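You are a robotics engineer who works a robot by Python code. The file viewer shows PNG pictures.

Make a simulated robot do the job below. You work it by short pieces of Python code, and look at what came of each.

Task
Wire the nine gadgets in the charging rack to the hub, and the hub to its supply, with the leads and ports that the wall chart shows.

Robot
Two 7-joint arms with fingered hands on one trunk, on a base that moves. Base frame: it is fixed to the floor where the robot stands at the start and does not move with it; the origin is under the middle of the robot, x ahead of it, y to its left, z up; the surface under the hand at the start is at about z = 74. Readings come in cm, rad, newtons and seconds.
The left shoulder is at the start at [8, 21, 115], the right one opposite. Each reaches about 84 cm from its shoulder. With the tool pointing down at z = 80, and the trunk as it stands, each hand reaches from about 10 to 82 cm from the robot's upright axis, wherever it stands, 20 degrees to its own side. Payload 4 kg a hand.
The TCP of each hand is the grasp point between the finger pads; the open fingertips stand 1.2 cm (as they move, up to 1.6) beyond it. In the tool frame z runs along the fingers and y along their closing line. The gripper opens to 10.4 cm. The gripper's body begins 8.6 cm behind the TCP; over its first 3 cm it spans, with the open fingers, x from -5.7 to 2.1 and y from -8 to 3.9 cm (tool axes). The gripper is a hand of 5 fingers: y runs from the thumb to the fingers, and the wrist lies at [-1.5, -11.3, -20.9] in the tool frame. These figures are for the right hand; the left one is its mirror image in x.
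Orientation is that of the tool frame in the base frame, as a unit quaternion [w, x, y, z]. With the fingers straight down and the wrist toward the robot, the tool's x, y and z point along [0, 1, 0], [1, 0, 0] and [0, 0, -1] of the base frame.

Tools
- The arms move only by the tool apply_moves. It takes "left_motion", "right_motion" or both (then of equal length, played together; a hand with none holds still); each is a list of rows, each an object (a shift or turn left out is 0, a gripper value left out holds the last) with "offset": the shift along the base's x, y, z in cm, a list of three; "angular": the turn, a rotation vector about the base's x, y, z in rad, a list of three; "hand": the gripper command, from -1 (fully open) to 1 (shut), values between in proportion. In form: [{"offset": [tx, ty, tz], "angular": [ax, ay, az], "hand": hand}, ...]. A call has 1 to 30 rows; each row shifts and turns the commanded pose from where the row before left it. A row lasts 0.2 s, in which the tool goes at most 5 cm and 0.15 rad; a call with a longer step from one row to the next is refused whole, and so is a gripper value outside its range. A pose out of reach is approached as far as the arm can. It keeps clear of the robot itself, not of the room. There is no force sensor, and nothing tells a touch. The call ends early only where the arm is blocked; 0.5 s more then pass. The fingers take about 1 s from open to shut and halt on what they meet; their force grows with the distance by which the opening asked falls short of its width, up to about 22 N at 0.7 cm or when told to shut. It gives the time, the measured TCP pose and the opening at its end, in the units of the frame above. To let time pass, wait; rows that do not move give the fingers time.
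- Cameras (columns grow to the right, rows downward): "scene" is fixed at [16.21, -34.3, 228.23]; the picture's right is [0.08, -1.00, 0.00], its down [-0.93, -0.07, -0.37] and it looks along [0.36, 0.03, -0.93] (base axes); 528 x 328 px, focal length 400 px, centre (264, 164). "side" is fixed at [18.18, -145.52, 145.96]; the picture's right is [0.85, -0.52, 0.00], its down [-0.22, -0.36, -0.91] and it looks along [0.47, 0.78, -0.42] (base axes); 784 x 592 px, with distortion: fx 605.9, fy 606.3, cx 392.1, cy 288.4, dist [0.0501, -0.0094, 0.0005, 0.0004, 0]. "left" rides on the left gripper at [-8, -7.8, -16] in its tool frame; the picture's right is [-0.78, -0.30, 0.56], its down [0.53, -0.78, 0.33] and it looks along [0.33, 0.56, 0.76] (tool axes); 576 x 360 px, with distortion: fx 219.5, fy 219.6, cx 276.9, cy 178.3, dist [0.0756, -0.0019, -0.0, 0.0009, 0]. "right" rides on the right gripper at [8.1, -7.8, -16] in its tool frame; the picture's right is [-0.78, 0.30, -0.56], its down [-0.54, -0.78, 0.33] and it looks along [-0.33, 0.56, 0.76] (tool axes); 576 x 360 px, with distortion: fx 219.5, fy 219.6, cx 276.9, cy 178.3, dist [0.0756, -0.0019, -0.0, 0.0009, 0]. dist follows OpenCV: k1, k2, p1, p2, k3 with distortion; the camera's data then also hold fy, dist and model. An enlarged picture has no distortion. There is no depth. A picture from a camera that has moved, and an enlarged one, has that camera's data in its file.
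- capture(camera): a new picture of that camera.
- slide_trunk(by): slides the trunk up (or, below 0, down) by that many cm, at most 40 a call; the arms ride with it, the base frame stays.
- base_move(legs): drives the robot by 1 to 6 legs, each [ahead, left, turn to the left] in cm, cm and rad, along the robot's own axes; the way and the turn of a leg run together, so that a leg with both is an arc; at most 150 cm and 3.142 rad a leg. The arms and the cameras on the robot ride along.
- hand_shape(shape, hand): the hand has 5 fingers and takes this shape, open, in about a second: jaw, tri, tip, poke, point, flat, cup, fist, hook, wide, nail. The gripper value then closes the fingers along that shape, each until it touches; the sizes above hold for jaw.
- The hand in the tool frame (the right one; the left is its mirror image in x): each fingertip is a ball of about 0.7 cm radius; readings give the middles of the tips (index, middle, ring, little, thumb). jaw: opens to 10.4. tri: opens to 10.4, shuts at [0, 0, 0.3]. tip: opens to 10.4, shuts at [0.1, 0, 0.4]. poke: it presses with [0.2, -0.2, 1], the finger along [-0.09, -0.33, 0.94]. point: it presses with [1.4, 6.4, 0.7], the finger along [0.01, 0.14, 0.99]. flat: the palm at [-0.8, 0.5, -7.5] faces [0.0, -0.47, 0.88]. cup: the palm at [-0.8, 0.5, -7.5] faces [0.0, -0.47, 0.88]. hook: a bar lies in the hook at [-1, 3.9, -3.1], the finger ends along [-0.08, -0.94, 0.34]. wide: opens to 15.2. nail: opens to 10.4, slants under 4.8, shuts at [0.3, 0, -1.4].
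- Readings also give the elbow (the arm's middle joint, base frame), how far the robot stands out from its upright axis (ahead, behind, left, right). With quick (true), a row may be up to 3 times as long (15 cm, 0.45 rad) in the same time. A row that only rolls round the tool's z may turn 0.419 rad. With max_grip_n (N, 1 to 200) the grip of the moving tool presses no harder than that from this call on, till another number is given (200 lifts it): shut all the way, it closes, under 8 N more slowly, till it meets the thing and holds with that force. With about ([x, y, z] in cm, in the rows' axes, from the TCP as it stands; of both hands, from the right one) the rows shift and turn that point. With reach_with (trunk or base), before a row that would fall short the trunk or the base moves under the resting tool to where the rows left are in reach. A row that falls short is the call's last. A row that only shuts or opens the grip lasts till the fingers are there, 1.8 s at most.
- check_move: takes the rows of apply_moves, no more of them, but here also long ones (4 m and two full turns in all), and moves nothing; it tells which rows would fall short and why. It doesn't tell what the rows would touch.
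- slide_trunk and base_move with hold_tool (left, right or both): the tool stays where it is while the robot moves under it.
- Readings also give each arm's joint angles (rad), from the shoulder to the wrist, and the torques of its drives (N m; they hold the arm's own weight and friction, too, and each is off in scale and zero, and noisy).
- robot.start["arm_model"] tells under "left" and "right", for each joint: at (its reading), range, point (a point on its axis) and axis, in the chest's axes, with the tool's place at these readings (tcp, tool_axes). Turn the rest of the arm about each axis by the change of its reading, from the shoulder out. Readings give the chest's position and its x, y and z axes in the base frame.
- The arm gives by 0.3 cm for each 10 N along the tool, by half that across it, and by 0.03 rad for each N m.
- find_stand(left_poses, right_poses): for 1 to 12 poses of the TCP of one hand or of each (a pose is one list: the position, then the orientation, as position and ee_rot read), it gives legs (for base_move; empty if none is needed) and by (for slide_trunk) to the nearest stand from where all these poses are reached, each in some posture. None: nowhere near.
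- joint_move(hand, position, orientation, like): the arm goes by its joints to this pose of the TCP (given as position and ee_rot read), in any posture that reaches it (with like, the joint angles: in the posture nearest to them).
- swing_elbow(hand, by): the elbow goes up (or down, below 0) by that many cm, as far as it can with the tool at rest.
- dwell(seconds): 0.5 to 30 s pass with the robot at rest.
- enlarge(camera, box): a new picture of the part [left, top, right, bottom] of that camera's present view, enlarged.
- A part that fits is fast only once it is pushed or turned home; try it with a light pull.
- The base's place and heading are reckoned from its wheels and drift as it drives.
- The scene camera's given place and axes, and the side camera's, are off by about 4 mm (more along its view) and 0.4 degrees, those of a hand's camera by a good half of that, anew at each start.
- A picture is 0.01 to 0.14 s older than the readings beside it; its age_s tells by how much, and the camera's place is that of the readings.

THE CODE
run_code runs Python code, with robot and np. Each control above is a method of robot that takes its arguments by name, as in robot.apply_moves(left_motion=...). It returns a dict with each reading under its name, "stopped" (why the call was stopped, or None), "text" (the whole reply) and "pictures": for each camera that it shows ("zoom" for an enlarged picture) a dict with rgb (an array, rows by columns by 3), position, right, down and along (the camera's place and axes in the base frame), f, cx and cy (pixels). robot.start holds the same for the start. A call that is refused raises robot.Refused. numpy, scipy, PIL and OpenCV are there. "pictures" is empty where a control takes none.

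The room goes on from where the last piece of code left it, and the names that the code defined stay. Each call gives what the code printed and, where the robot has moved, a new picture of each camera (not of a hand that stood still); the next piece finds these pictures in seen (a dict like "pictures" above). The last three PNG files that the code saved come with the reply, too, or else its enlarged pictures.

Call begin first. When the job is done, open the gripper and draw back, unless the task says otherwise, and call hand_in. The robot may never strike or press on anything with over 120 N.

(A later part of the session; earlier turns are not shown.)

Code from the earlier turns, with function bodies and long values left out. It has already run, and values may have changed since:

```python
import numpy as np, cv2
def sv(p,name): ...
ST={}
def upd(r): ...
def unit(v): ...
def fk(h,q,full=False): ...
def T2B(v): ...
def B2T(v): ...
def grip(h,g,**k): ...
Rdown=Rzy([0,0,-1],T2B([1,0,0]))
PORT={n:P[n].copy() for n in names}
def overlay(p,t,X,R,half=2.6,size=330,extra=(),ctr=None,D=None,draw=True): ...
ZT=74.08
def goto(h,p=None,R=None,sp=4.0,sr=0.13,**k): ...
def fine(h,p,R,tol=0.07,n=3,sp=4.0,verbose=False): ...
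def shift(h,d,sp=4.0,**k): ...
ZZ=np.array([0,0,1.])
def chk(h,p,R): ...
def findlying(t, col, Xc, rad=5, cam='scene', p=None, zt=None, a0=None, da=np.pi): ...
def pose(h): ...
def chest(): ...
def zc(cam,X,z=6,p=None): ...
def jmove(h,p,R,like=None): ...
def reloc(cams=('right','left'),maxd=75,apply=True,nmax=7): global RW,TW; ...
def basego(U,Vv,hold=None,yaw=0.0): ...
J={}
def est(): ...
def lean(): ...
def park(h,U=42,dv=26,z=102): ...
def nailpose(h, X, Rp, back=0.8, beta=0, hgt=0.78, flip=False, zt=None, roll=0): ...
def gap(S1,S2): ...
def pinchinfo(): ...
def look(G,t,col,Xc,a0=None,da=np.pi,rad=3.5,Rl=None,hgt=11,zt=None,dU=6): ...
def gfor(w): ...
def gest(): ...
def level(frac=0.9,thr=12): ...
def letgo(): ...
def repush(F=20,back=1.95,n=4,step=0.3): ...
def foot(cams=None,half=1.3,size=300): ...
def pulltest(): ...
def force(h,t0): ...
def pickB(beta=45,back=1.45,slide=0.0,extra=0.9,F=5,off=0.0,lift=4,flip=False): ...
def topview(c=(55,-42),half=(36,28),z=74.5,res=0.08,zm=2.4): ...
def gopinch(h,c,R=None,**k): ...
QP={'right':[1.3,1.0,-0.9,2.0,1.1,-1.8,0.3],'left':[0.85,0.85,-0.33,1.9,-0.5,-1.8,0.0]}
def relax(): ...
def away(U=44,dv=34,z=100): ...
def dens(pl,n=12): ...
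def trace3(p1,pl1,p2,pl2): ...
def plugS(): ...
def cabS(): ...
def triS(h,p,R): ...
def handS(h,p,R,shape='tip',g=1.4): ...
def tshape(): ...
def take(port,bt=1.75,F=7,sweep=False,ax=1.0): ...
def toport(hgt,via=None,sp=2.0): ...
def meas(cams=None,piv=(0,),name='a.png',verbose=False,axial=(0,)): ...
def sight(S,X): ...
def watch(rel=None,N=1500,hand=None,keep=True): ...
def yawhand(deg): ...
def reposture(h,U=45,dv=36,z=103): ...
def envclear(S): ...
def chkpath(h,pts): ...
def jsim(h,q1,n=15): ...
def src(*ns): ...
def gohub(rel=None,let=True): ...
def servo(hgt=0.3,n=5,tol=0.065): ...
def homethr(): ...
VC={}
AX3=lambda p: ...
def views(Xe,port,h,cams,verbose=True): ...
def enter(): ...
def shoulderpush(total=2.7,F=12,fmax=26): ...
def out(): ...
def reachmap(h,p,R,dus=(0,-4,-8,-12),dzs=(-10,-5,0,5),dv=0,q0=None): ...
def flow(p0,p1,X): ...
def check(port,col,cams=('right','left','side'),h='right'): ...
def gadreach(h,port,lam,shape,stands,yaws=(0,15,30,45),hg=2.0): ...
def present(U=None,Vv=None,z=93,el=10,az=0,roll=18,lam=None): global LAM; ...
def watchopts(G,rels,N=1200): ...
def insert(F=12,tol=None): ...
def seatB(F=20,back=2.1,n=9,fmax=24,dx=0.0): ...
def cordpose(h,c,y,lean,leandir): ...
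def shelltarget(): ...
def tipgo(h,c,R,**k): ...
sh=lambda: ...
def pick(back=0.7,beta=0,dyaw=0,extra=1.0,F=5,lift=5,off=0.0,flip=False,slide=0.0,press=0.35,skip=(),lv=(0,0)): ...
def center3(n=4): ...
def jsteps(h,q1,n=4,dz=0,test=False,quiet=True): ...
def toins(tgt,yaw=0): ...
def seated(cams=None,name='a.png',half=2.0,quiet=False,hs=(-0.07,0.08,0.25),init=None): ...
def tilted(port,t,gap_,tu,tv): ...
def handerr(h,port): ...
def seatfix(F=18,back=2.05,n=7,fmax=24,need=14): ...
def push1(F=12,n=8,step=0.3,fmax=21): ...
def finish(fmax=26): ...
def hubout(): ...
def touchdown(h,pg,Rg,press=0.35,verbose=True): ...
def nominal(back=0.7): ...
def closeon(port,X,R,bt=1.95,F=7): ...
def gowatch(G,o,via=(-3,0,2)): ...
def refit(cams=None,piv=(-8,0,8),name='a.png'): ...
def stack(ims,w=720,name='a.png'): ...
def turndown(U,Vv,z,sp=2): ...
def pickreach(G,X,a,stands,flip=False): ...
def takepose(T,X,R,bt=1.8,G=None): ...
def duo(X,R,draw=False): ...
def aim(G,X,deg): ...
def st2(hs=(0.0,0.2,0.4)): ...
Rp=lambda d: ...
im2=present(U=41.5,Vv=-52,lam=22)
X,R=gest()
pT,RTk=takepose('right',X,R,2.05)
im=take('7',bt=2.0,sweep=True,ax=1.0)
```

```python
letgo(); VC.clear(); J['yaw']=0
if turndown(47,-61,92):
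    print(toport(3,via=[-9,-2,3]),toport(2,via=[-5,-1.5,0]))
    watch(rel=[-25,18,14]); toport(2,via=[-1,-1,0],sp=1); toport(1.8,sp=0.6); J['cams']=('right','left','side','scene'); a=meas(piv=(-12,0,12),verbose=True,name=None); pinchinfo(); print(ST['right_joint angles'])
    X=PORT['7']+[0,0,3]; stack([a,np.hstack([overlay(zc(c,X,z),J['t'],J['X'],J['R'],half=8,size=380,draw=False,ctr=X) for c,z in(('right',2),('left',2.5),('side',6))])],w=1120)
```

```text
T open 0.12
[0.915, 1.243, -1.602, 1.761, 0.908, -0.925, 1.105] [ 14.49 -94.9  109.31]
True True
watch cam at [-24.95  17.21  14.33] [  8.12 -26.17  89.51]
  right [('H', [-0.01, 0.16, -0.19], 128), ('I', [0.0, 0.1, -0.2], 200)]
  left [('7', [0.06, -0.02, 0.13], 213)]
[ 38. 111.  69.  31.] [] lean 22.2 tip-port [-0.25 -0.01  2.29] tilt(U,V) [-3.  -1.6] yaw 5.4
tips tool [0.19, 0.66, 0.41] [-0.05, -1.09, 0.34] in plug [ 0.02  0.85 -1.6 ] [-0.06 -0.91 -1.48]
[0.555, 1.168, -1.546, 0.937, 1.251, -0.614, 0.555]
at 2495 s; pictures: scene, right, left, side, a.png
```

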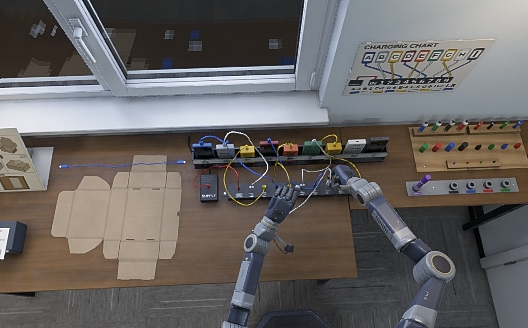

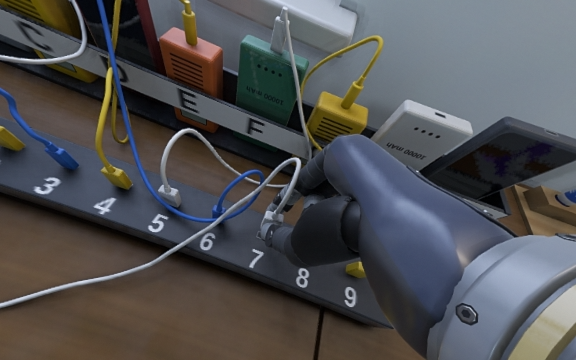

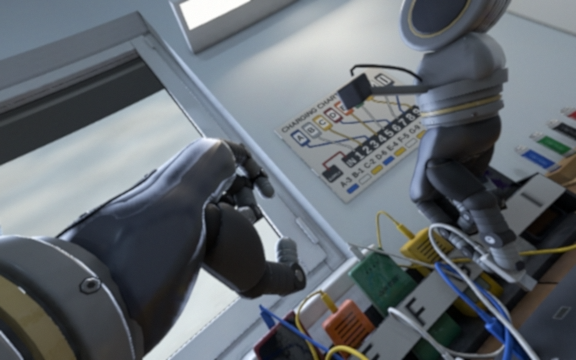

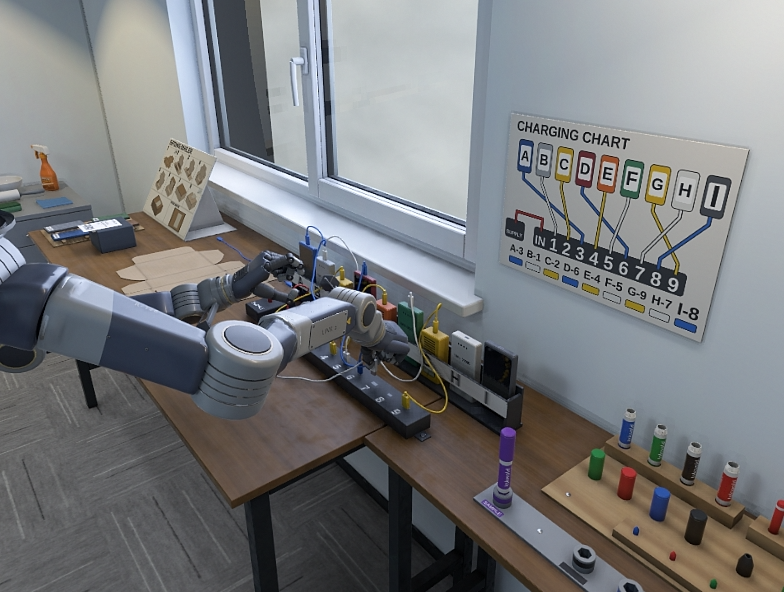

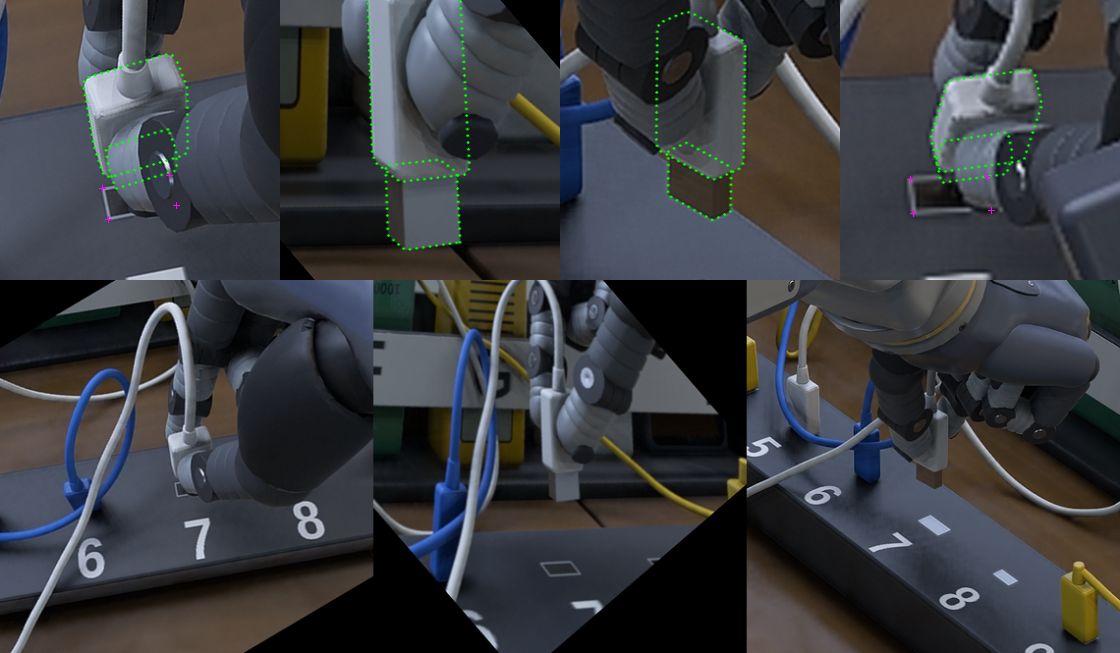

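```python
ok=insert(F=18)
```

```text
[40. 58. 66. 26.] [] lean 23.7 tip-port [ 0.07 -0.12  0.31] tilt(U,V) [-0.7  0.4] yaw 0.4
[43. 64. 64. 24.] [] lean 23.8 tip-port [ 0.05 -0.02  0.32] tilt(U,V) [-1.1  0.5] yaw 0.1
[39. 69. 52. 23.] [] lean 23.7 tip-port [-0.05  0.06  0.06] tilt(U,V) [-0.4  0.4] yaw 0.0
[38. 51. 29. 20.] [] lean 23.8 tip-port [-0.   -0.01 -0.2 ] tilt(U,V) [0.3 1. ] yaw 0.5
[36. 49. 24. 22.] [] lean 24.1 tip-port [ 0.   -0.01 -0.37] tilt(U,V) [-1.  -1.3] yaw -0.3
   gap 0.53 f [ 6.3  2.  -9.1] pinch [-0.18  0.12 -1.53]
[33. 38. 20. 21.] [] lean 24.1 tip-port [ 0.02  0.   -0.46] tilt(U,V) [-2.1 -3.3] yaw 0.5
   gap 0.44 f [  6.1   0.6 -12.3] pinch [-0.03  0.09 -1.45]
[33. 35.  4. 20.] [] lean 24.1 tip-port [-0.01  0.04 -0.73] tilt(U,V) [-1.5 -2.2] yaw 0.9
   gap 0.17 f [  6.6   1.9 -12.1] pinch [ 0.    0.04 -1.31]
[33. 34.  6. 19.] [] lean 24.1 tip-port [ 0.07  0.01 -0.95] tilt(U,V) [ 0.  -0.2] yaw 0.6
   gap -0.05 f [  5.1   1.1 -13.2] pinch [-0.07  0.1  -1.33]
[35. 31.  5. 19.] [] lean 24.2 tip-port [ 0.07  0.02 -0.95] tilt(U,V) [-0.3 -0.2] yaw 0.2
   gap -0.05 f [  8.4   1.9 -15.2] pinch [-0.07  0.12 -1.31]
seated: gap -0.06 [40. 41. 12. 26.] tip-port [ 0.    0.03 -0.96] tilt(U,V) [-0.5  0.5] yaw 0.5
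insert True
at 2505 s; pictures: scene, right, side, a.png
```

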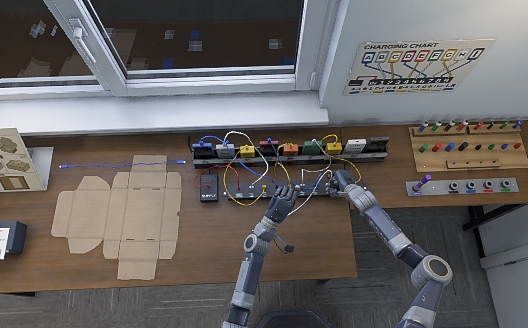

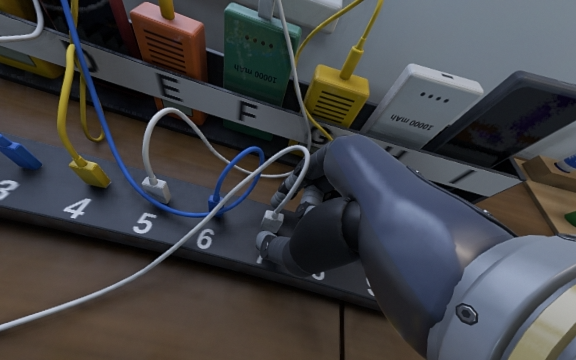

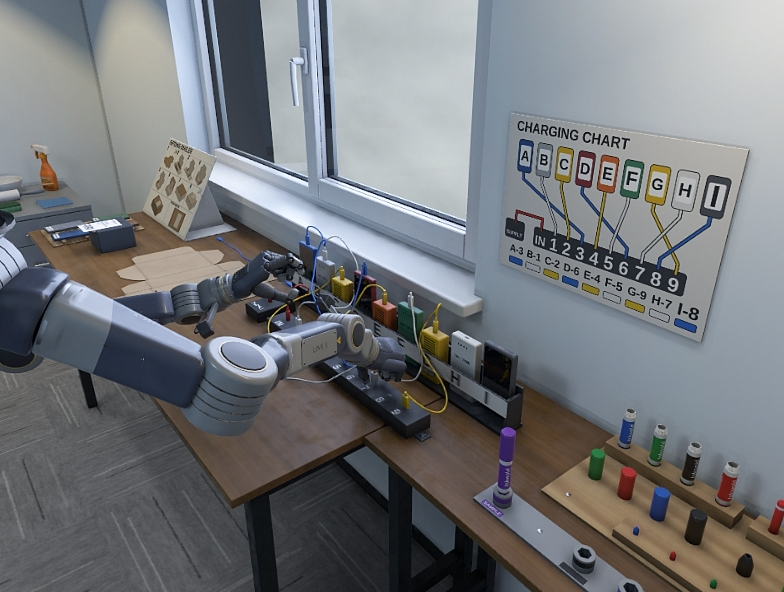

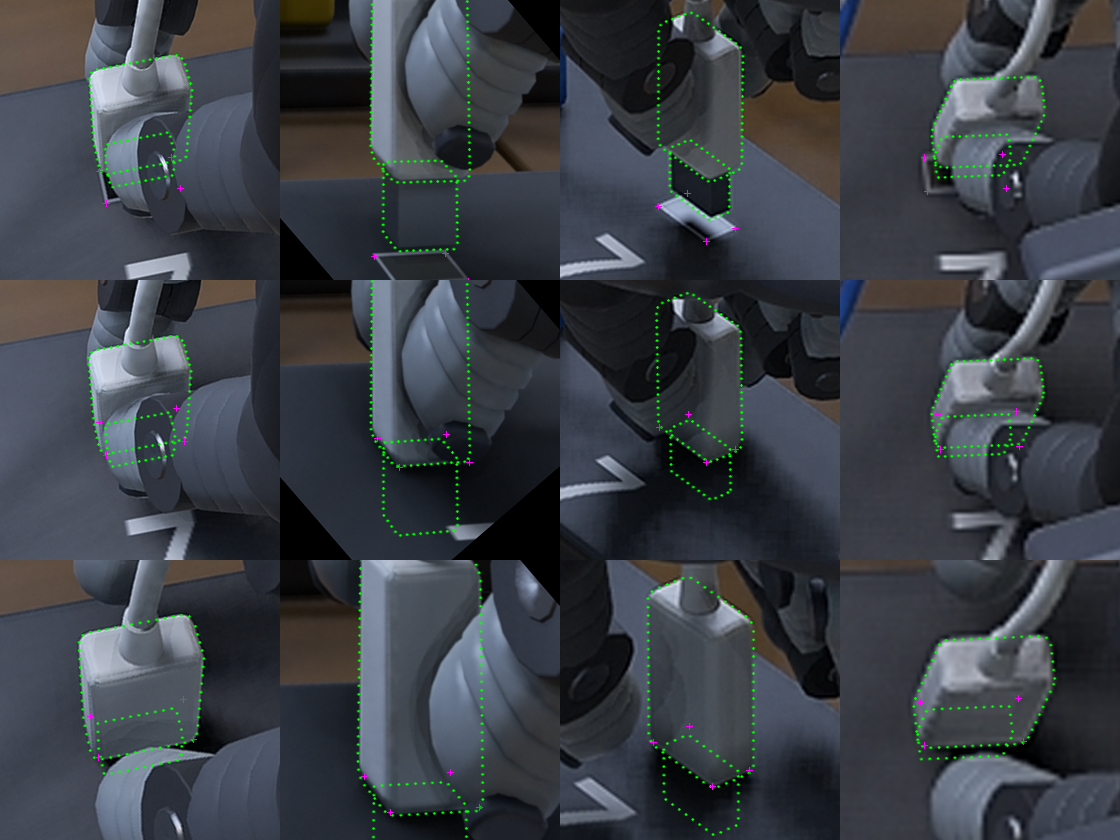

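```python
im=hubout(); sv(im,'a.png')
shift('left',T2B([-8,6,6]),sp=3); park('left',U=42,dv=34); park('right',U=40,dv=30); print(ST['left_joint angles'],ST['right_joint angles'])
b=topview(c=(52,-52),half=(26,20),res=0.06,zm=3.2); sv(b,'b.png')
s,X,a_=findlying('C','white',T2B([45,-38,ZT]),7); print(s,B2T(X),B2T(a_))
```

```text
seated: gap -0.06 [40. 59. 25. 34.] tip-port [ 0.05 -0.   -0.96] tilt(U,V) [0.3 0. ] yaw 0.0
[0.569, 0.787, -0.185, 1.829, -2.738, 1.953, 3.012] [1.381, 1.677, -1.463, 1.97, 1.312, -1.11, 0.703]
0.76564246 [ 44.92 -33.77  74.5 ] [-0.1   0.99  0.  ]
at 2517 s; pictures: scene, right, left, side, a.png, b.png
```

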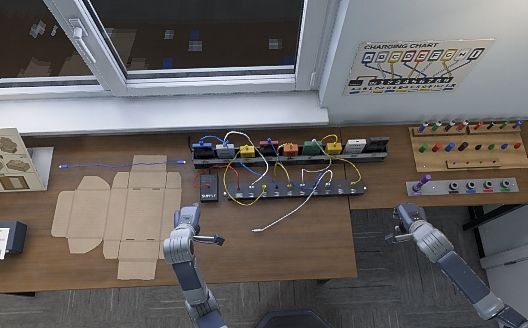

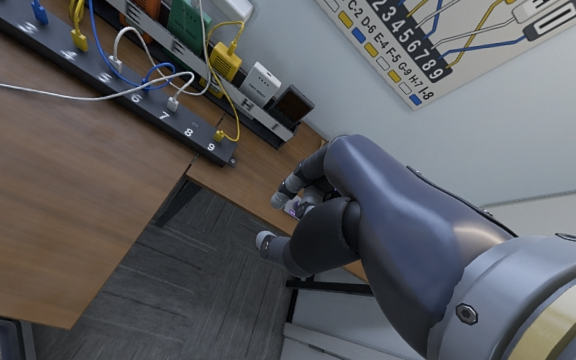

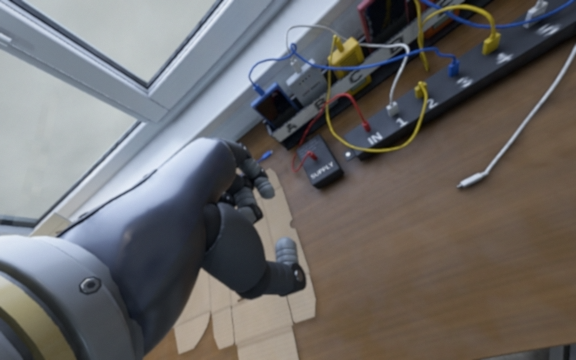

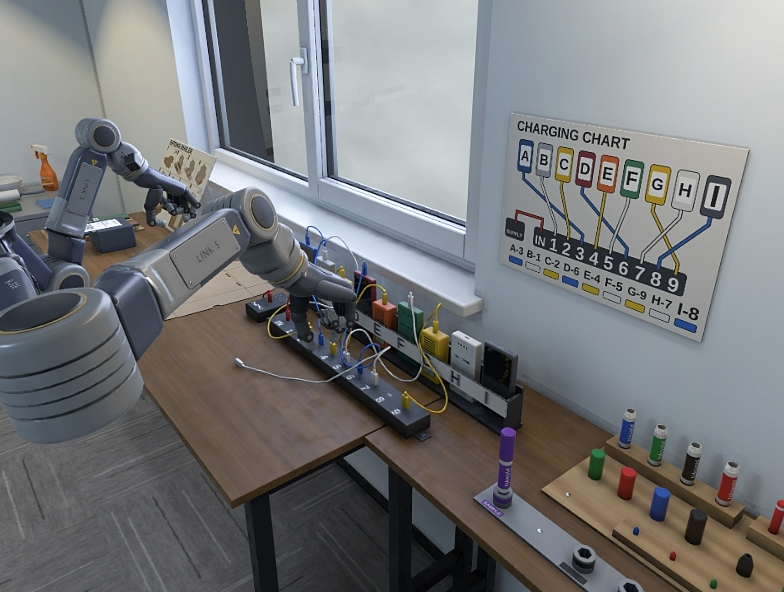

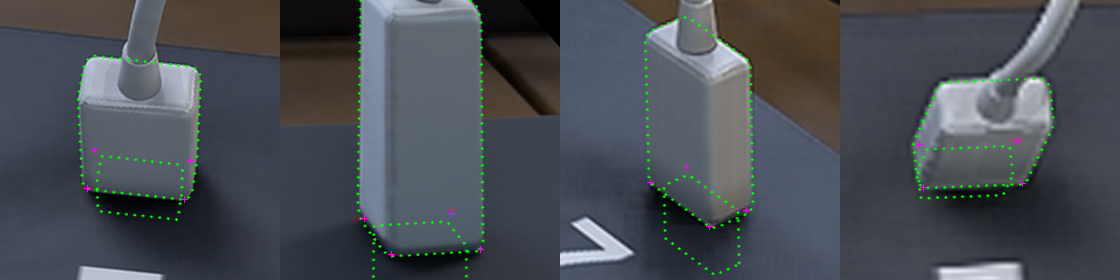

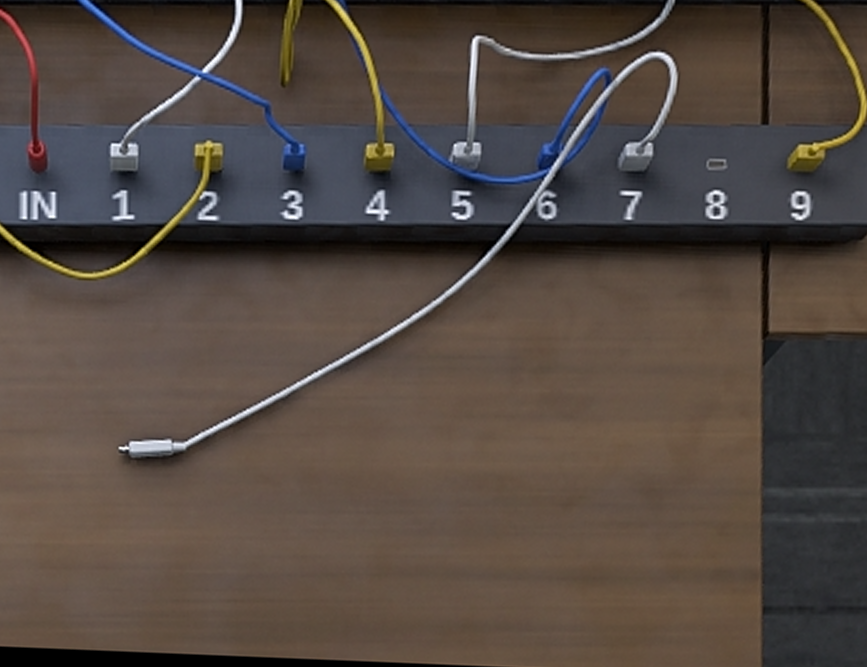

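```python
reposture('left',U=42,dv=32,z=104)
def tipover(G,X,a,sg=1):
    x=unit(np.cross(ZZ,a)); Rp_=np.c_[x,np.cross(a,x),a]; pg,Rg=nailpose(G,np.array(X,float),Rp_,back=1.3,hgt=1.35)
    if ST[G+'_shape']!='nail': upd(robot.hand_shape(shape='nail',hand=G))
    grip(G,gfor(3.4)); y=Rg[:,1]*sg
    goto(G,pg+[0,0,7],Rg); fine(G,pg+y*0.5,Rg,n=2,sp=1); shift(G,y*2.0,sp=0.4); shift(G,[0,0,5],sp=1.5)
tipover('left',X,a_)
im=look('left','C','white',X+T2B([1,0,0]),a0=a_,da=0.9,rad=2.5); print(B2T(J['X']),B2T(J['R'][:,2])); stack([im],w=600)
```

```text
[-0.374, 1.197, 0.997, 1.836, -0.639, -1.899, -0.969] [ 25.48 -40.9  107.11]
lying [ 46.11 -33.74  74.43] [ 0.11  0.99 -0.  ] [113.]
coarse 1.02
[ 46.11 -33.74  74.43] [ 0.11  0.99 -0.  ]
at 2536 s; pictures: scene, left, side, a.png
```

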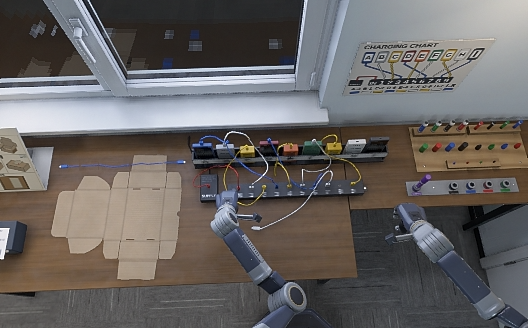

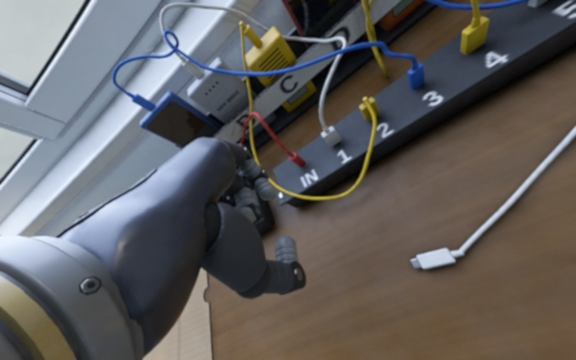

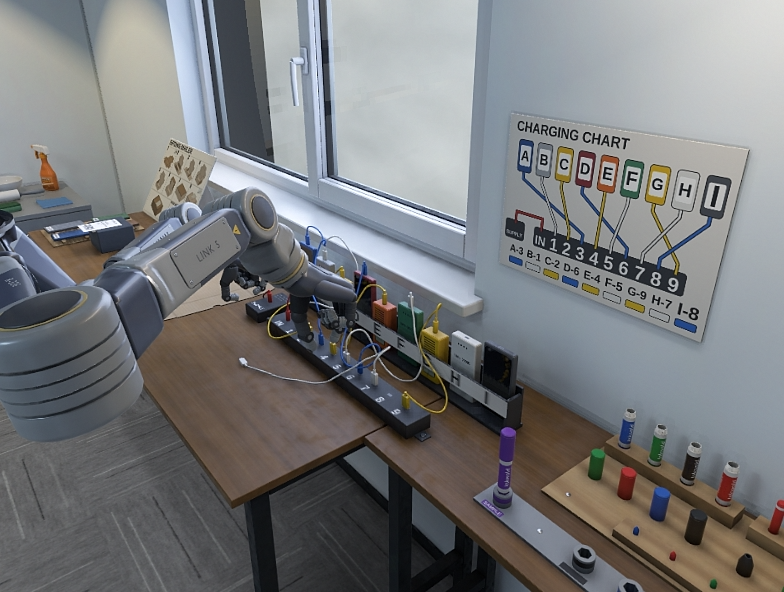

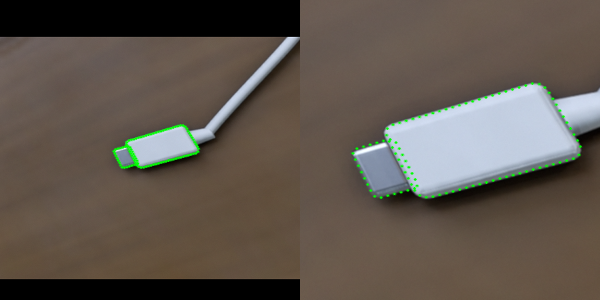

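```python
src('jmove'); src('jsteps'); print(QP, ST['left_joint angles']); print(robot.start['arm_model']['left'] if False else '')
goto('left',T2B([44,-20,102]),Rdown); print(ST['left_joint angles'],B2T(ST['left_elbow']))
```

```text
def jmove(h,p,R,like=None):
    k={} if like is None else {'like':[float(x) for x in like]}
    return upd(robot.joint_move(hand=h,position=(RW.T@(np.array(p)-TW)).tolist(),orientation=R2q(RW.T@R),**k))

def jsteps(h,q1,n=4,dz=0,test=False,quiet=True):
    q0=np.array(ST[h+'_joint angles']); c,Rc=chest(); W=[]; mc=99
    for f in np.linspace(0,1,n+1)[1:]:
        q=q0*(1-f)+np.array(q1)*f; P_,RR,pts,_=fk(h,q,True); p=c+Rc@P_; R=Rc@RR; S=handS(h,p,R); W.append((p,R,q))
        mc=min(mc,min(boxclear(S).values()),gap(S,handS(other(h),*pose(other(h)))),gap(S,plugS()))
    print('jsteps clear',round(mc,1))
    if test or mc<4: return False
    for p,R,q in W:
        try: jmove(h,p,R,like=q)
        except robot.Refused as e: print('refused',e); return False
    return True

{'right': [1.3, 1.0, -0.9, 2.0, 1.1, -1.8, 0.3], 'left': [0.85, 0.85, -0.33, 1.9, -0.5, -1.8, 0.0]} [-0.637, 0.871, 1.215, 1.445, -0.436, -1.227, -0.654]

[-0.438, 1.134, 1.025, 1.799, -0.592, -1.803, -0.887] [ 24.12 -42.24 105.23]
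at 2537 s; pictures: scene, left, side
```

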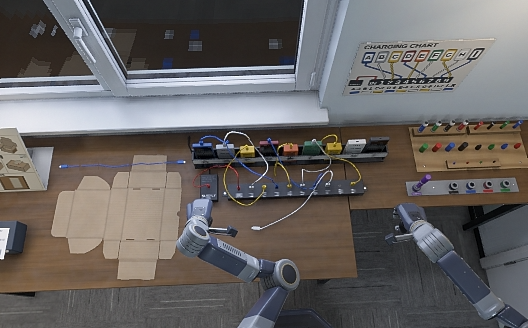

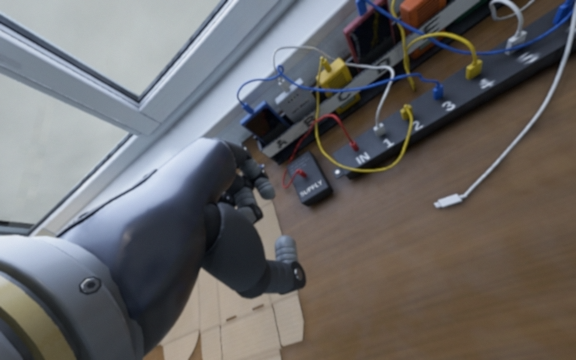

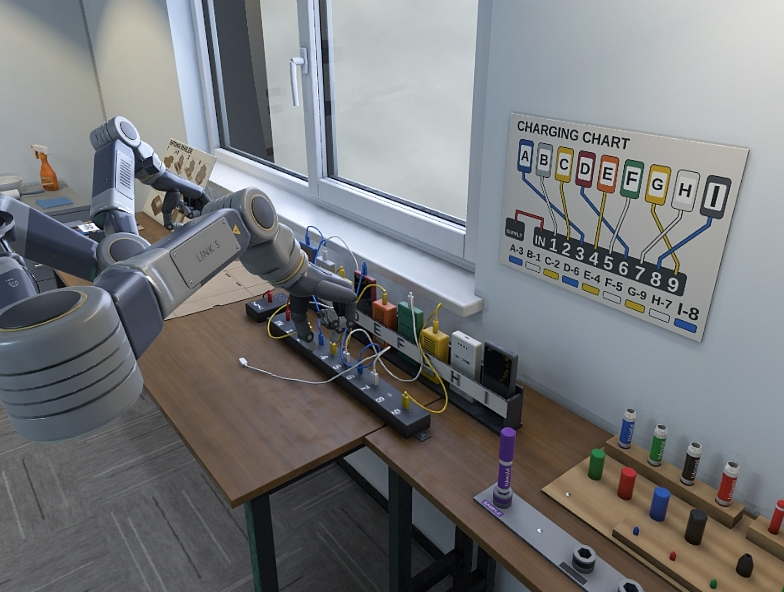

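```python
QP['left']=[1.29,1.3,-1.2,1.9,1.1,-1.45,0.45]
c_,Rc=chest(); q0=np.array(ST['left_joint angles']); q1=np.array(QP['left'])
for f in np.linspace(0,1,7):
    P_,RR,pts,_=fk('left',q0*(1-f)+q1*f,True); print(B2T(c_+Rc@P_),B2T((Rc@RR)[:,2]))
ok=jsteps('left',q1,4); print(ok,ST['left_joint angles'],B2T(pose('left')[0]),B2T(ST['left_elbow']))
```

```text
[ 43.86 -19.77 101.61] [ 0.01 -0.   -1.  ]
[ 47.85 -14.04 114.98] [ 0.37  0.13 -0.92]
[ 48.44 -13.09 125.5 ] [ 0.59  0.24 -0.77]
[ 48.53 -15.68 129.29] [ 0.67  0.28 -0.69]
[ 48.66 -18.23 124.99] [ 0.6   0.26 -0.76]
[ 46.54 -18.19 114.45] [ 0.36  0.2  -0.91]
[ 39.55 -16.42 101.8 ] [-0.02  0.03 -1.  ]
jsteps clear 26.6
refused it found no way there; nothing moved
False [-0.531, 1.772, 1.176, 1.827, -0.796, -1.346, -1.248] [ 48.44 -12.95 120.87] [ 24.89 -45.68 124.37]
at 2539 s; pictures: scene, left, side
```

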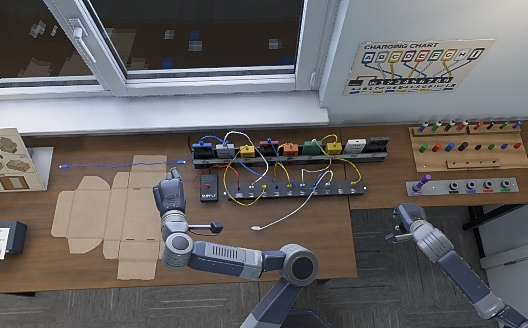

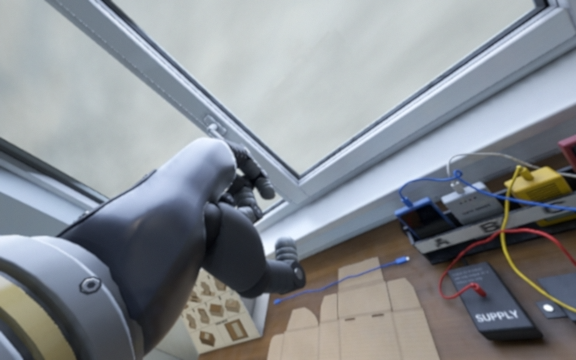

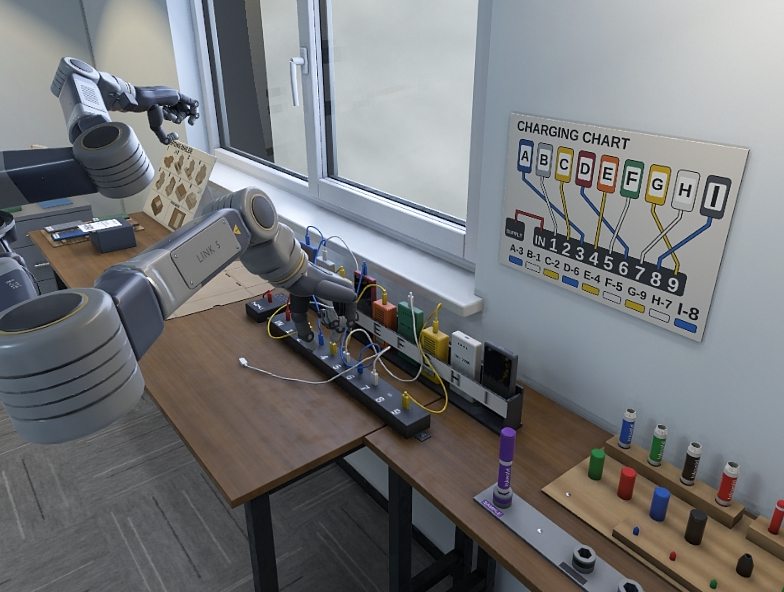

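```python
for tg,R_ in((T2B([42,-14,108]),Rdown),(T2B([44,-10,115]),Rp(25)),(T2B([44,-20,112]),Rp(30))):
    try:
        jmove('left',tg,R_,like=[1.29,1.6,-1.4,1.9,1.2,-1.2,0.8]); print(ST['left_joint angles'],B2T(ST['left_elbow']))
        if ST['left_joint angles'][2]<0: break
    except robot.Refused as e: print('refused',e)
```

```text
[1.356, 1.74, -1.337, 1.723, 1.529, -1.176, 0.421] [  6.26   0.76 123.6 ]
at 2544 s; pictures: scene, left, side
```

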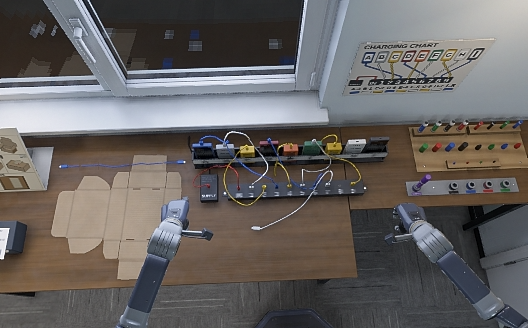

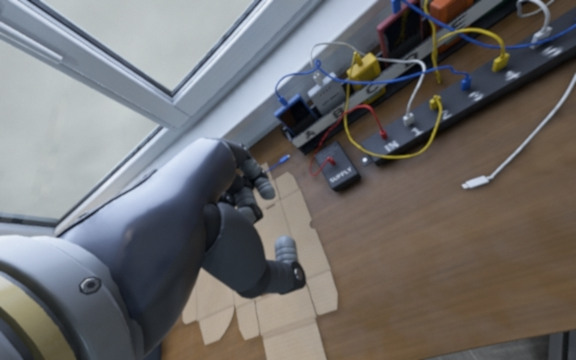

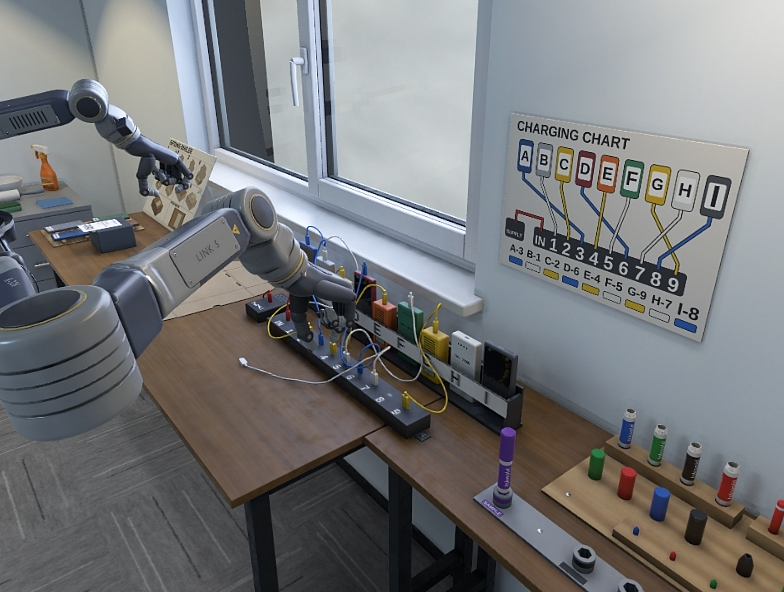

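```python
Xw=J['X'].copy(); aw=J['R'][:,2].copy()
gadreach('right','H',22,'tip',[(1,-50),(1,-56),(1,-62),(1,-68)],yaws=(0,))
gadreach('right','I',22,'tip',[(1,-58),(1,-64),(1,-70),(1,-76)],yaws=(0,))
basego(1,-60); reloc()
im=look('left','C','white',Xw,a0=aw,da=0.5,rad=2.0,dU=3); print(B2T(J['X']),B2T(J['R'][:,2]),ST['left_joint angles']); ims=[im]
im=pick(back=0.7,extra=0.8,lv=(0.5,-2)); ims.append(im); stack(ims,w=600)
```

```text
yaw 0 {'I': 1.6, 'rackback': 4.02, 'G': 6.19, 'rack': 6.72} plugs 7.2 [0.5, 0.61, 0.65, 0.63]
yaw 0 {'H': 5.33, 'rackback': 5.64, 'wall2': 7.92, 'rack': 8.34} plugs 15.8 [0.5, 0.61, 0.65, 0.64]
base [  1.66 -60.     0.02] None
reloc [ 0.09 -0.04] -0.01 [('r8', 0.09), ('rH', 0.01), ('rI', 0.03)]
lying [ 46.26 -33.82  74.43] [ 0.12  0.99 -0.  ] [118.]
coarse 1.0
[ 46.26 -33.82  74.43] [ 0.12  0.99 -0.  ] [1.379, 1.281, -1.847, 1.799, 0.836, -0.827, 0.663]
clear {'hub': 6.09, 'sup': 12.76, 'rack': 20.19, 'C': 21.5}
corr [-0.05  0.1   0.  ] [65.]
down [-0.06 -0.14 -0.16] [0.69, 0.62]
opening 0.82 [-0.31, 0.98, -1.3] [-0.31, -1.27, -1.6]
at 2559 s; pictures: scene, right, left, side, a.png
```

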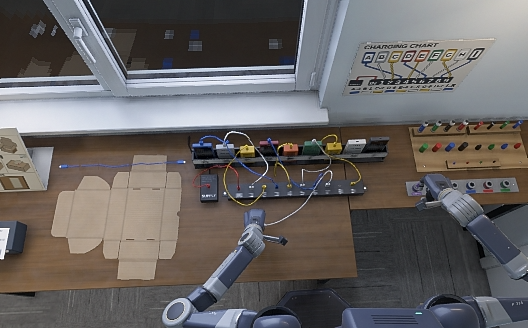

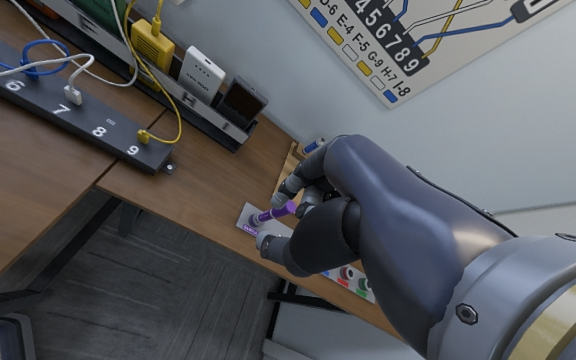

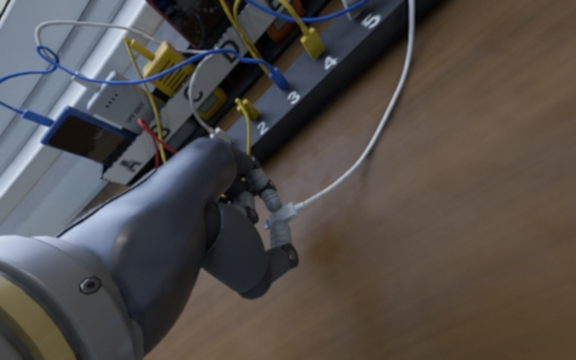

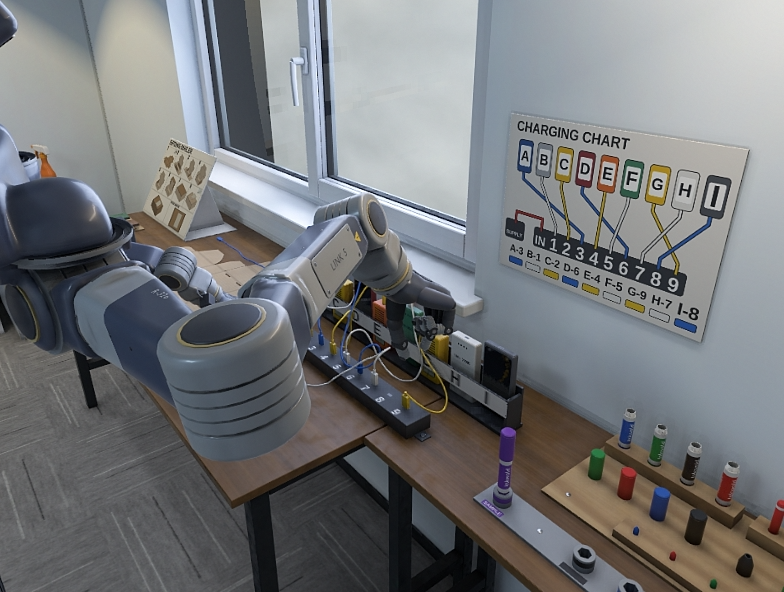

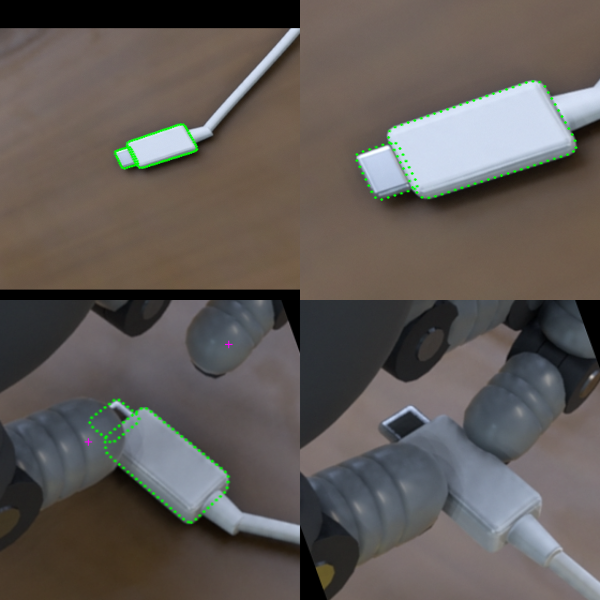

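```python
shift('left',T2B([0,-5,7]),sp=2); im2=present(U=49.5,Vv=-58,lam=16); stack([im2])
```

```text
open 0.81 T [1.515, 1.141, -1.658, 1.958, 1.693, -0.93, 1.948]
gfit [61. 24.] [ 49.5  -57.67  92.63] axis [-0.01  0.99 -0.17] pinch at [-0.12  0.24 -0.58] off [ 0.01 -0.14]
at 2569 s; pictures: scene, right, left, side, a.png
```

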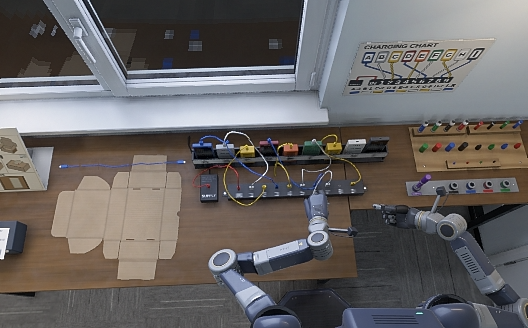

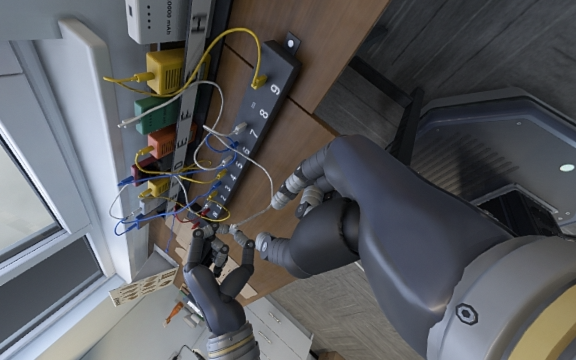

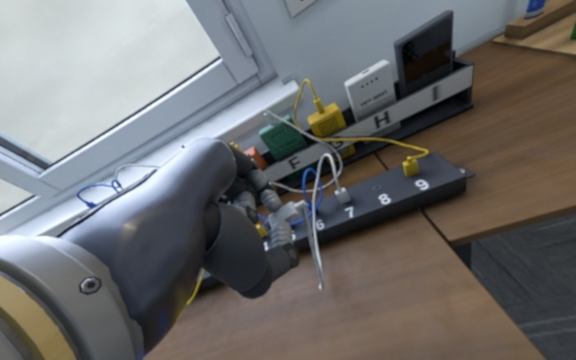

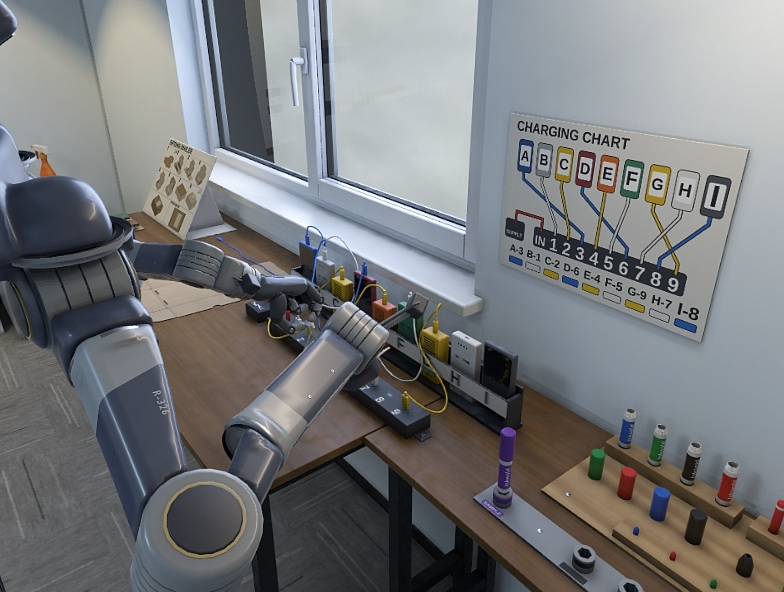

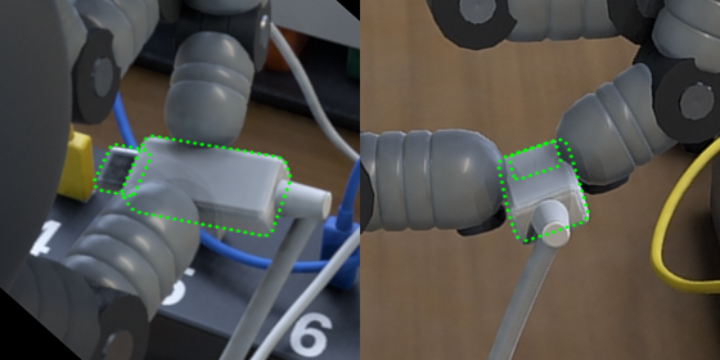

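```python
im=take('H',bt=1.9,sweep=True,ax=0.7)
if im is not None: sv(im,'a.png')
print('h' in J, ST['right_joint angles'])
```

```text
gap 0.5 0.54 every row is in reach
gfit [37. 17.] [ 49.42 -57.42  92.47] axis [-0.11  0.97 -0.22] pinch at [ 0.09  0.42 -0.89] off [-0.04  0.16]
T 0.01 [[0.11, 0.78, 0.48], [-0.96, -0.14, -5.86]] [-0.15, -0.9, 0.39]
True [0.834, 1.047, -1.539, 1.747, 1.365, -1.023, 2.499]
at 2579 s; pictures: scene, right, side, a.png
```

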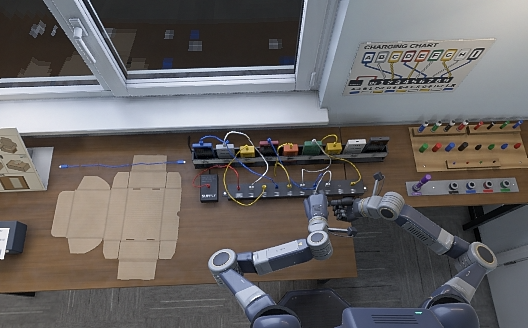

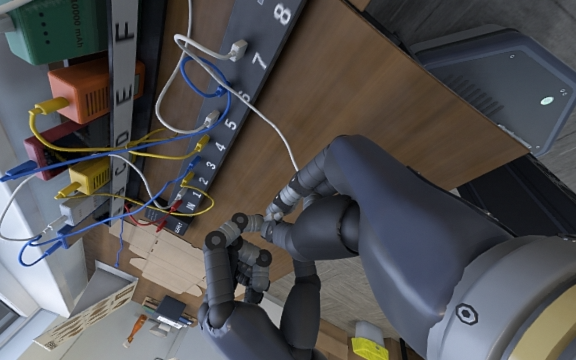

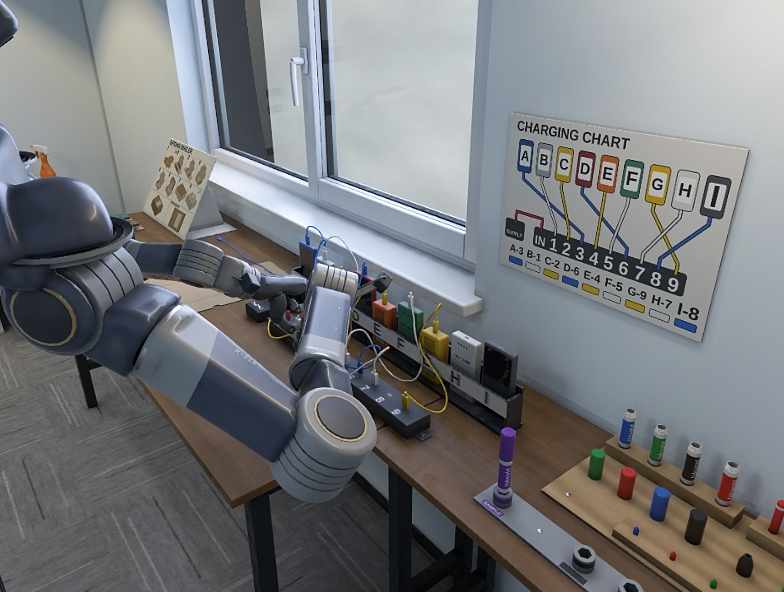

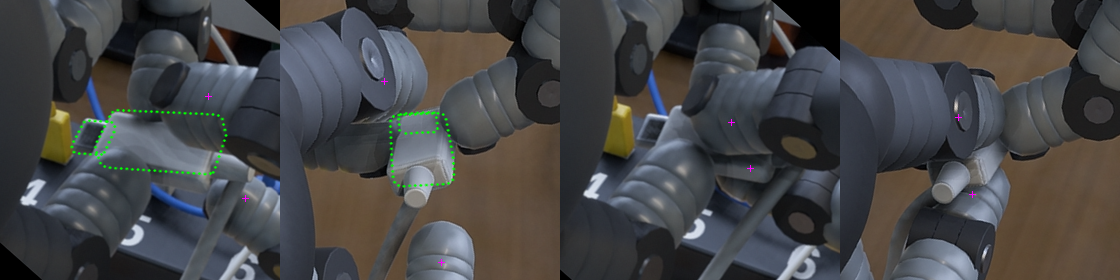

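```python
letgo(); VC.clear(); J['yaw']=0; r_=refit(name=None,piv=(-15,-7,0,7,15)); X,R=est(); print(B2T(R[:,0]),B2T(pose('right')[1][:,1]),B2T(R[:,1]))
stack([r_,np.hstack([overlay(zc(c,X,z),J['t'],X,R,half=7,size=380,draw=False,ctr=X+T2B([0,-3,-2])) for c,z in(('right',2),('left',2.5),('scene',6))])],w=1000)
```

```text
T open 0.01
refit [17. 57. 37.] [ 0.17  0.31 -1.73] 0.18 [[0.28, 0.76, 0.51], [-0.83, -0.37, -5.87]] [0.04, -0.9, 0.42]
[-0.99 -0.14 -0.07] [ 0.08 -0.22 -0.97] [-0.07 -0.05  1.  ]
at 2583 s; pictures: scene, left, side, a.png
```

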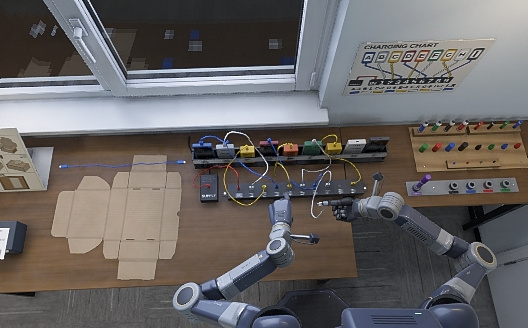

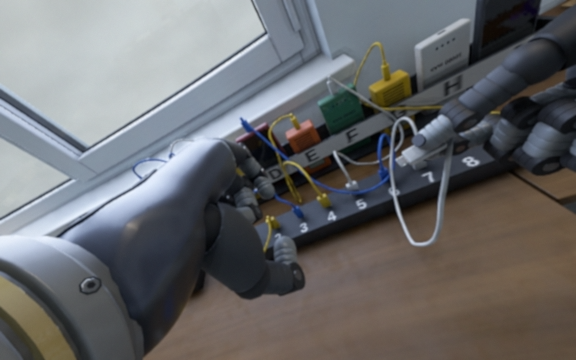

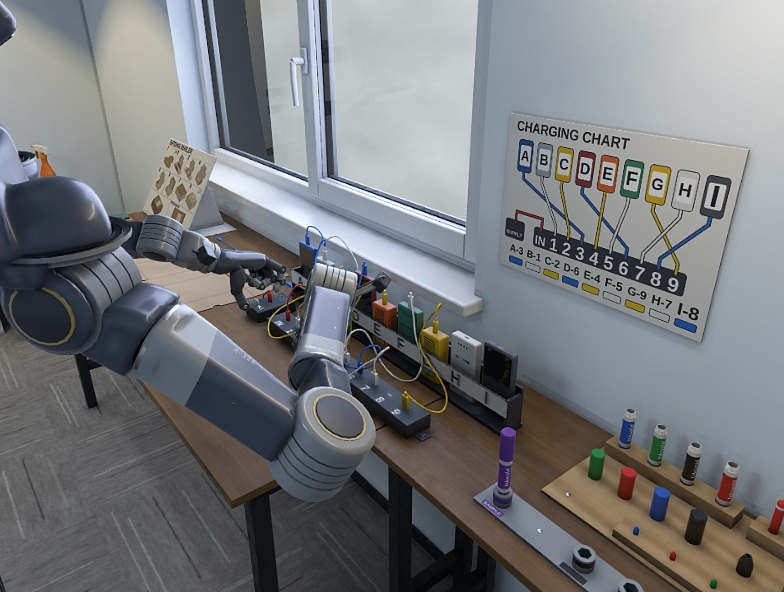

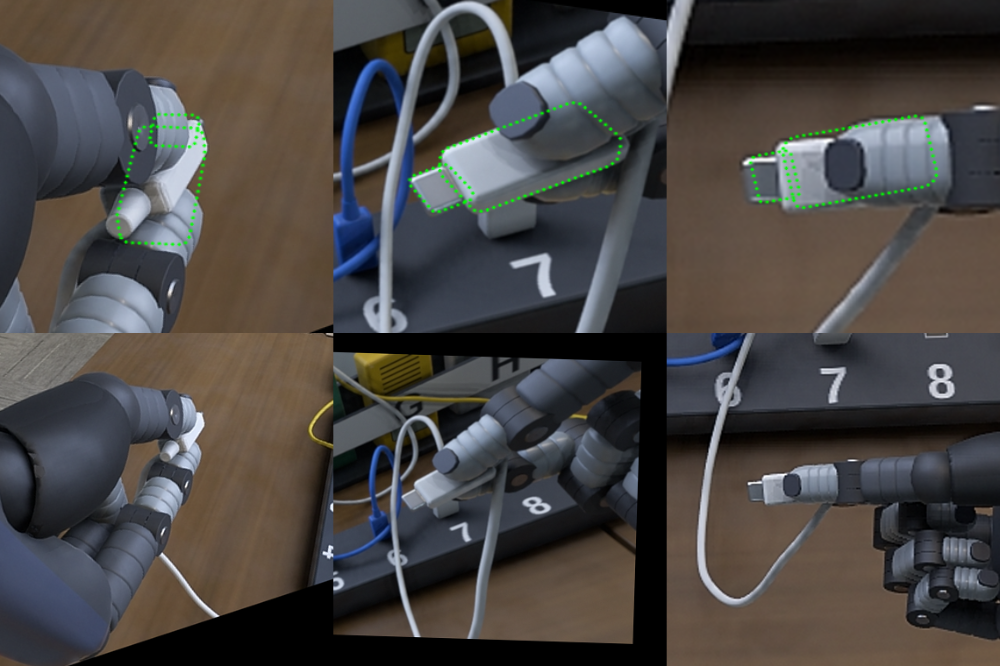

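```python
if turndown(54,-68,99):
    print(toport(8,via=[-7,0,0]),toport(8),toport(3.5,sp=1)); print(ST['right_joint angles'],B2T(ST['right_elbow']),lean())
    watch(rel=[-27,14,12]); toport(2.2,sp=1); J['cams']=('right','left','side','scene'); a=meas(piv=(-12,0,12),verbose=True,name=None); pinchinfo()
    X=PORT['H']+[0,0,2]; stack([a,np.hstack([overlay(zc(c,X,z),J['t'],J['X'],J['R'],half=8,size=380,draw=False,ctr=X) for c,z in(('right',2),('left',2.5),('side',6))])],w=1120)
```

```text
[0.761, 1.613, -1.599, 1.84, 1.08, -1.051, 1.346] [  27.67 -103.81  119.94]
True True True
[0.616, 1.431, -1.658, 1.112, 1.045, -0.529, 0.89] [  30.71 -100.54  114.34] 22.9
watch cam at [-26.87  13.42  14.52] [ 28.53 -27.21  99.17]
  right [('H', [0.04, 0.18, -0.01], 113)]
  left [('H', [0.07, 0.07, 0.05], 104)]
[31. 51. 27. 22.] [] lean 22.4 tip-port [0.31 0.36 2.11] tilt(U,V) [11.  7.] yaw 19.8
tips tool [0.28, 0.76, 0.51] [-0.14, -0.77, 0.37] in plug [ 0.18 -0.74 -1.64] [ 0.08  0.85 -1.6 ]
at 2597 s; pictures: scene, right, left, side, a.png
```

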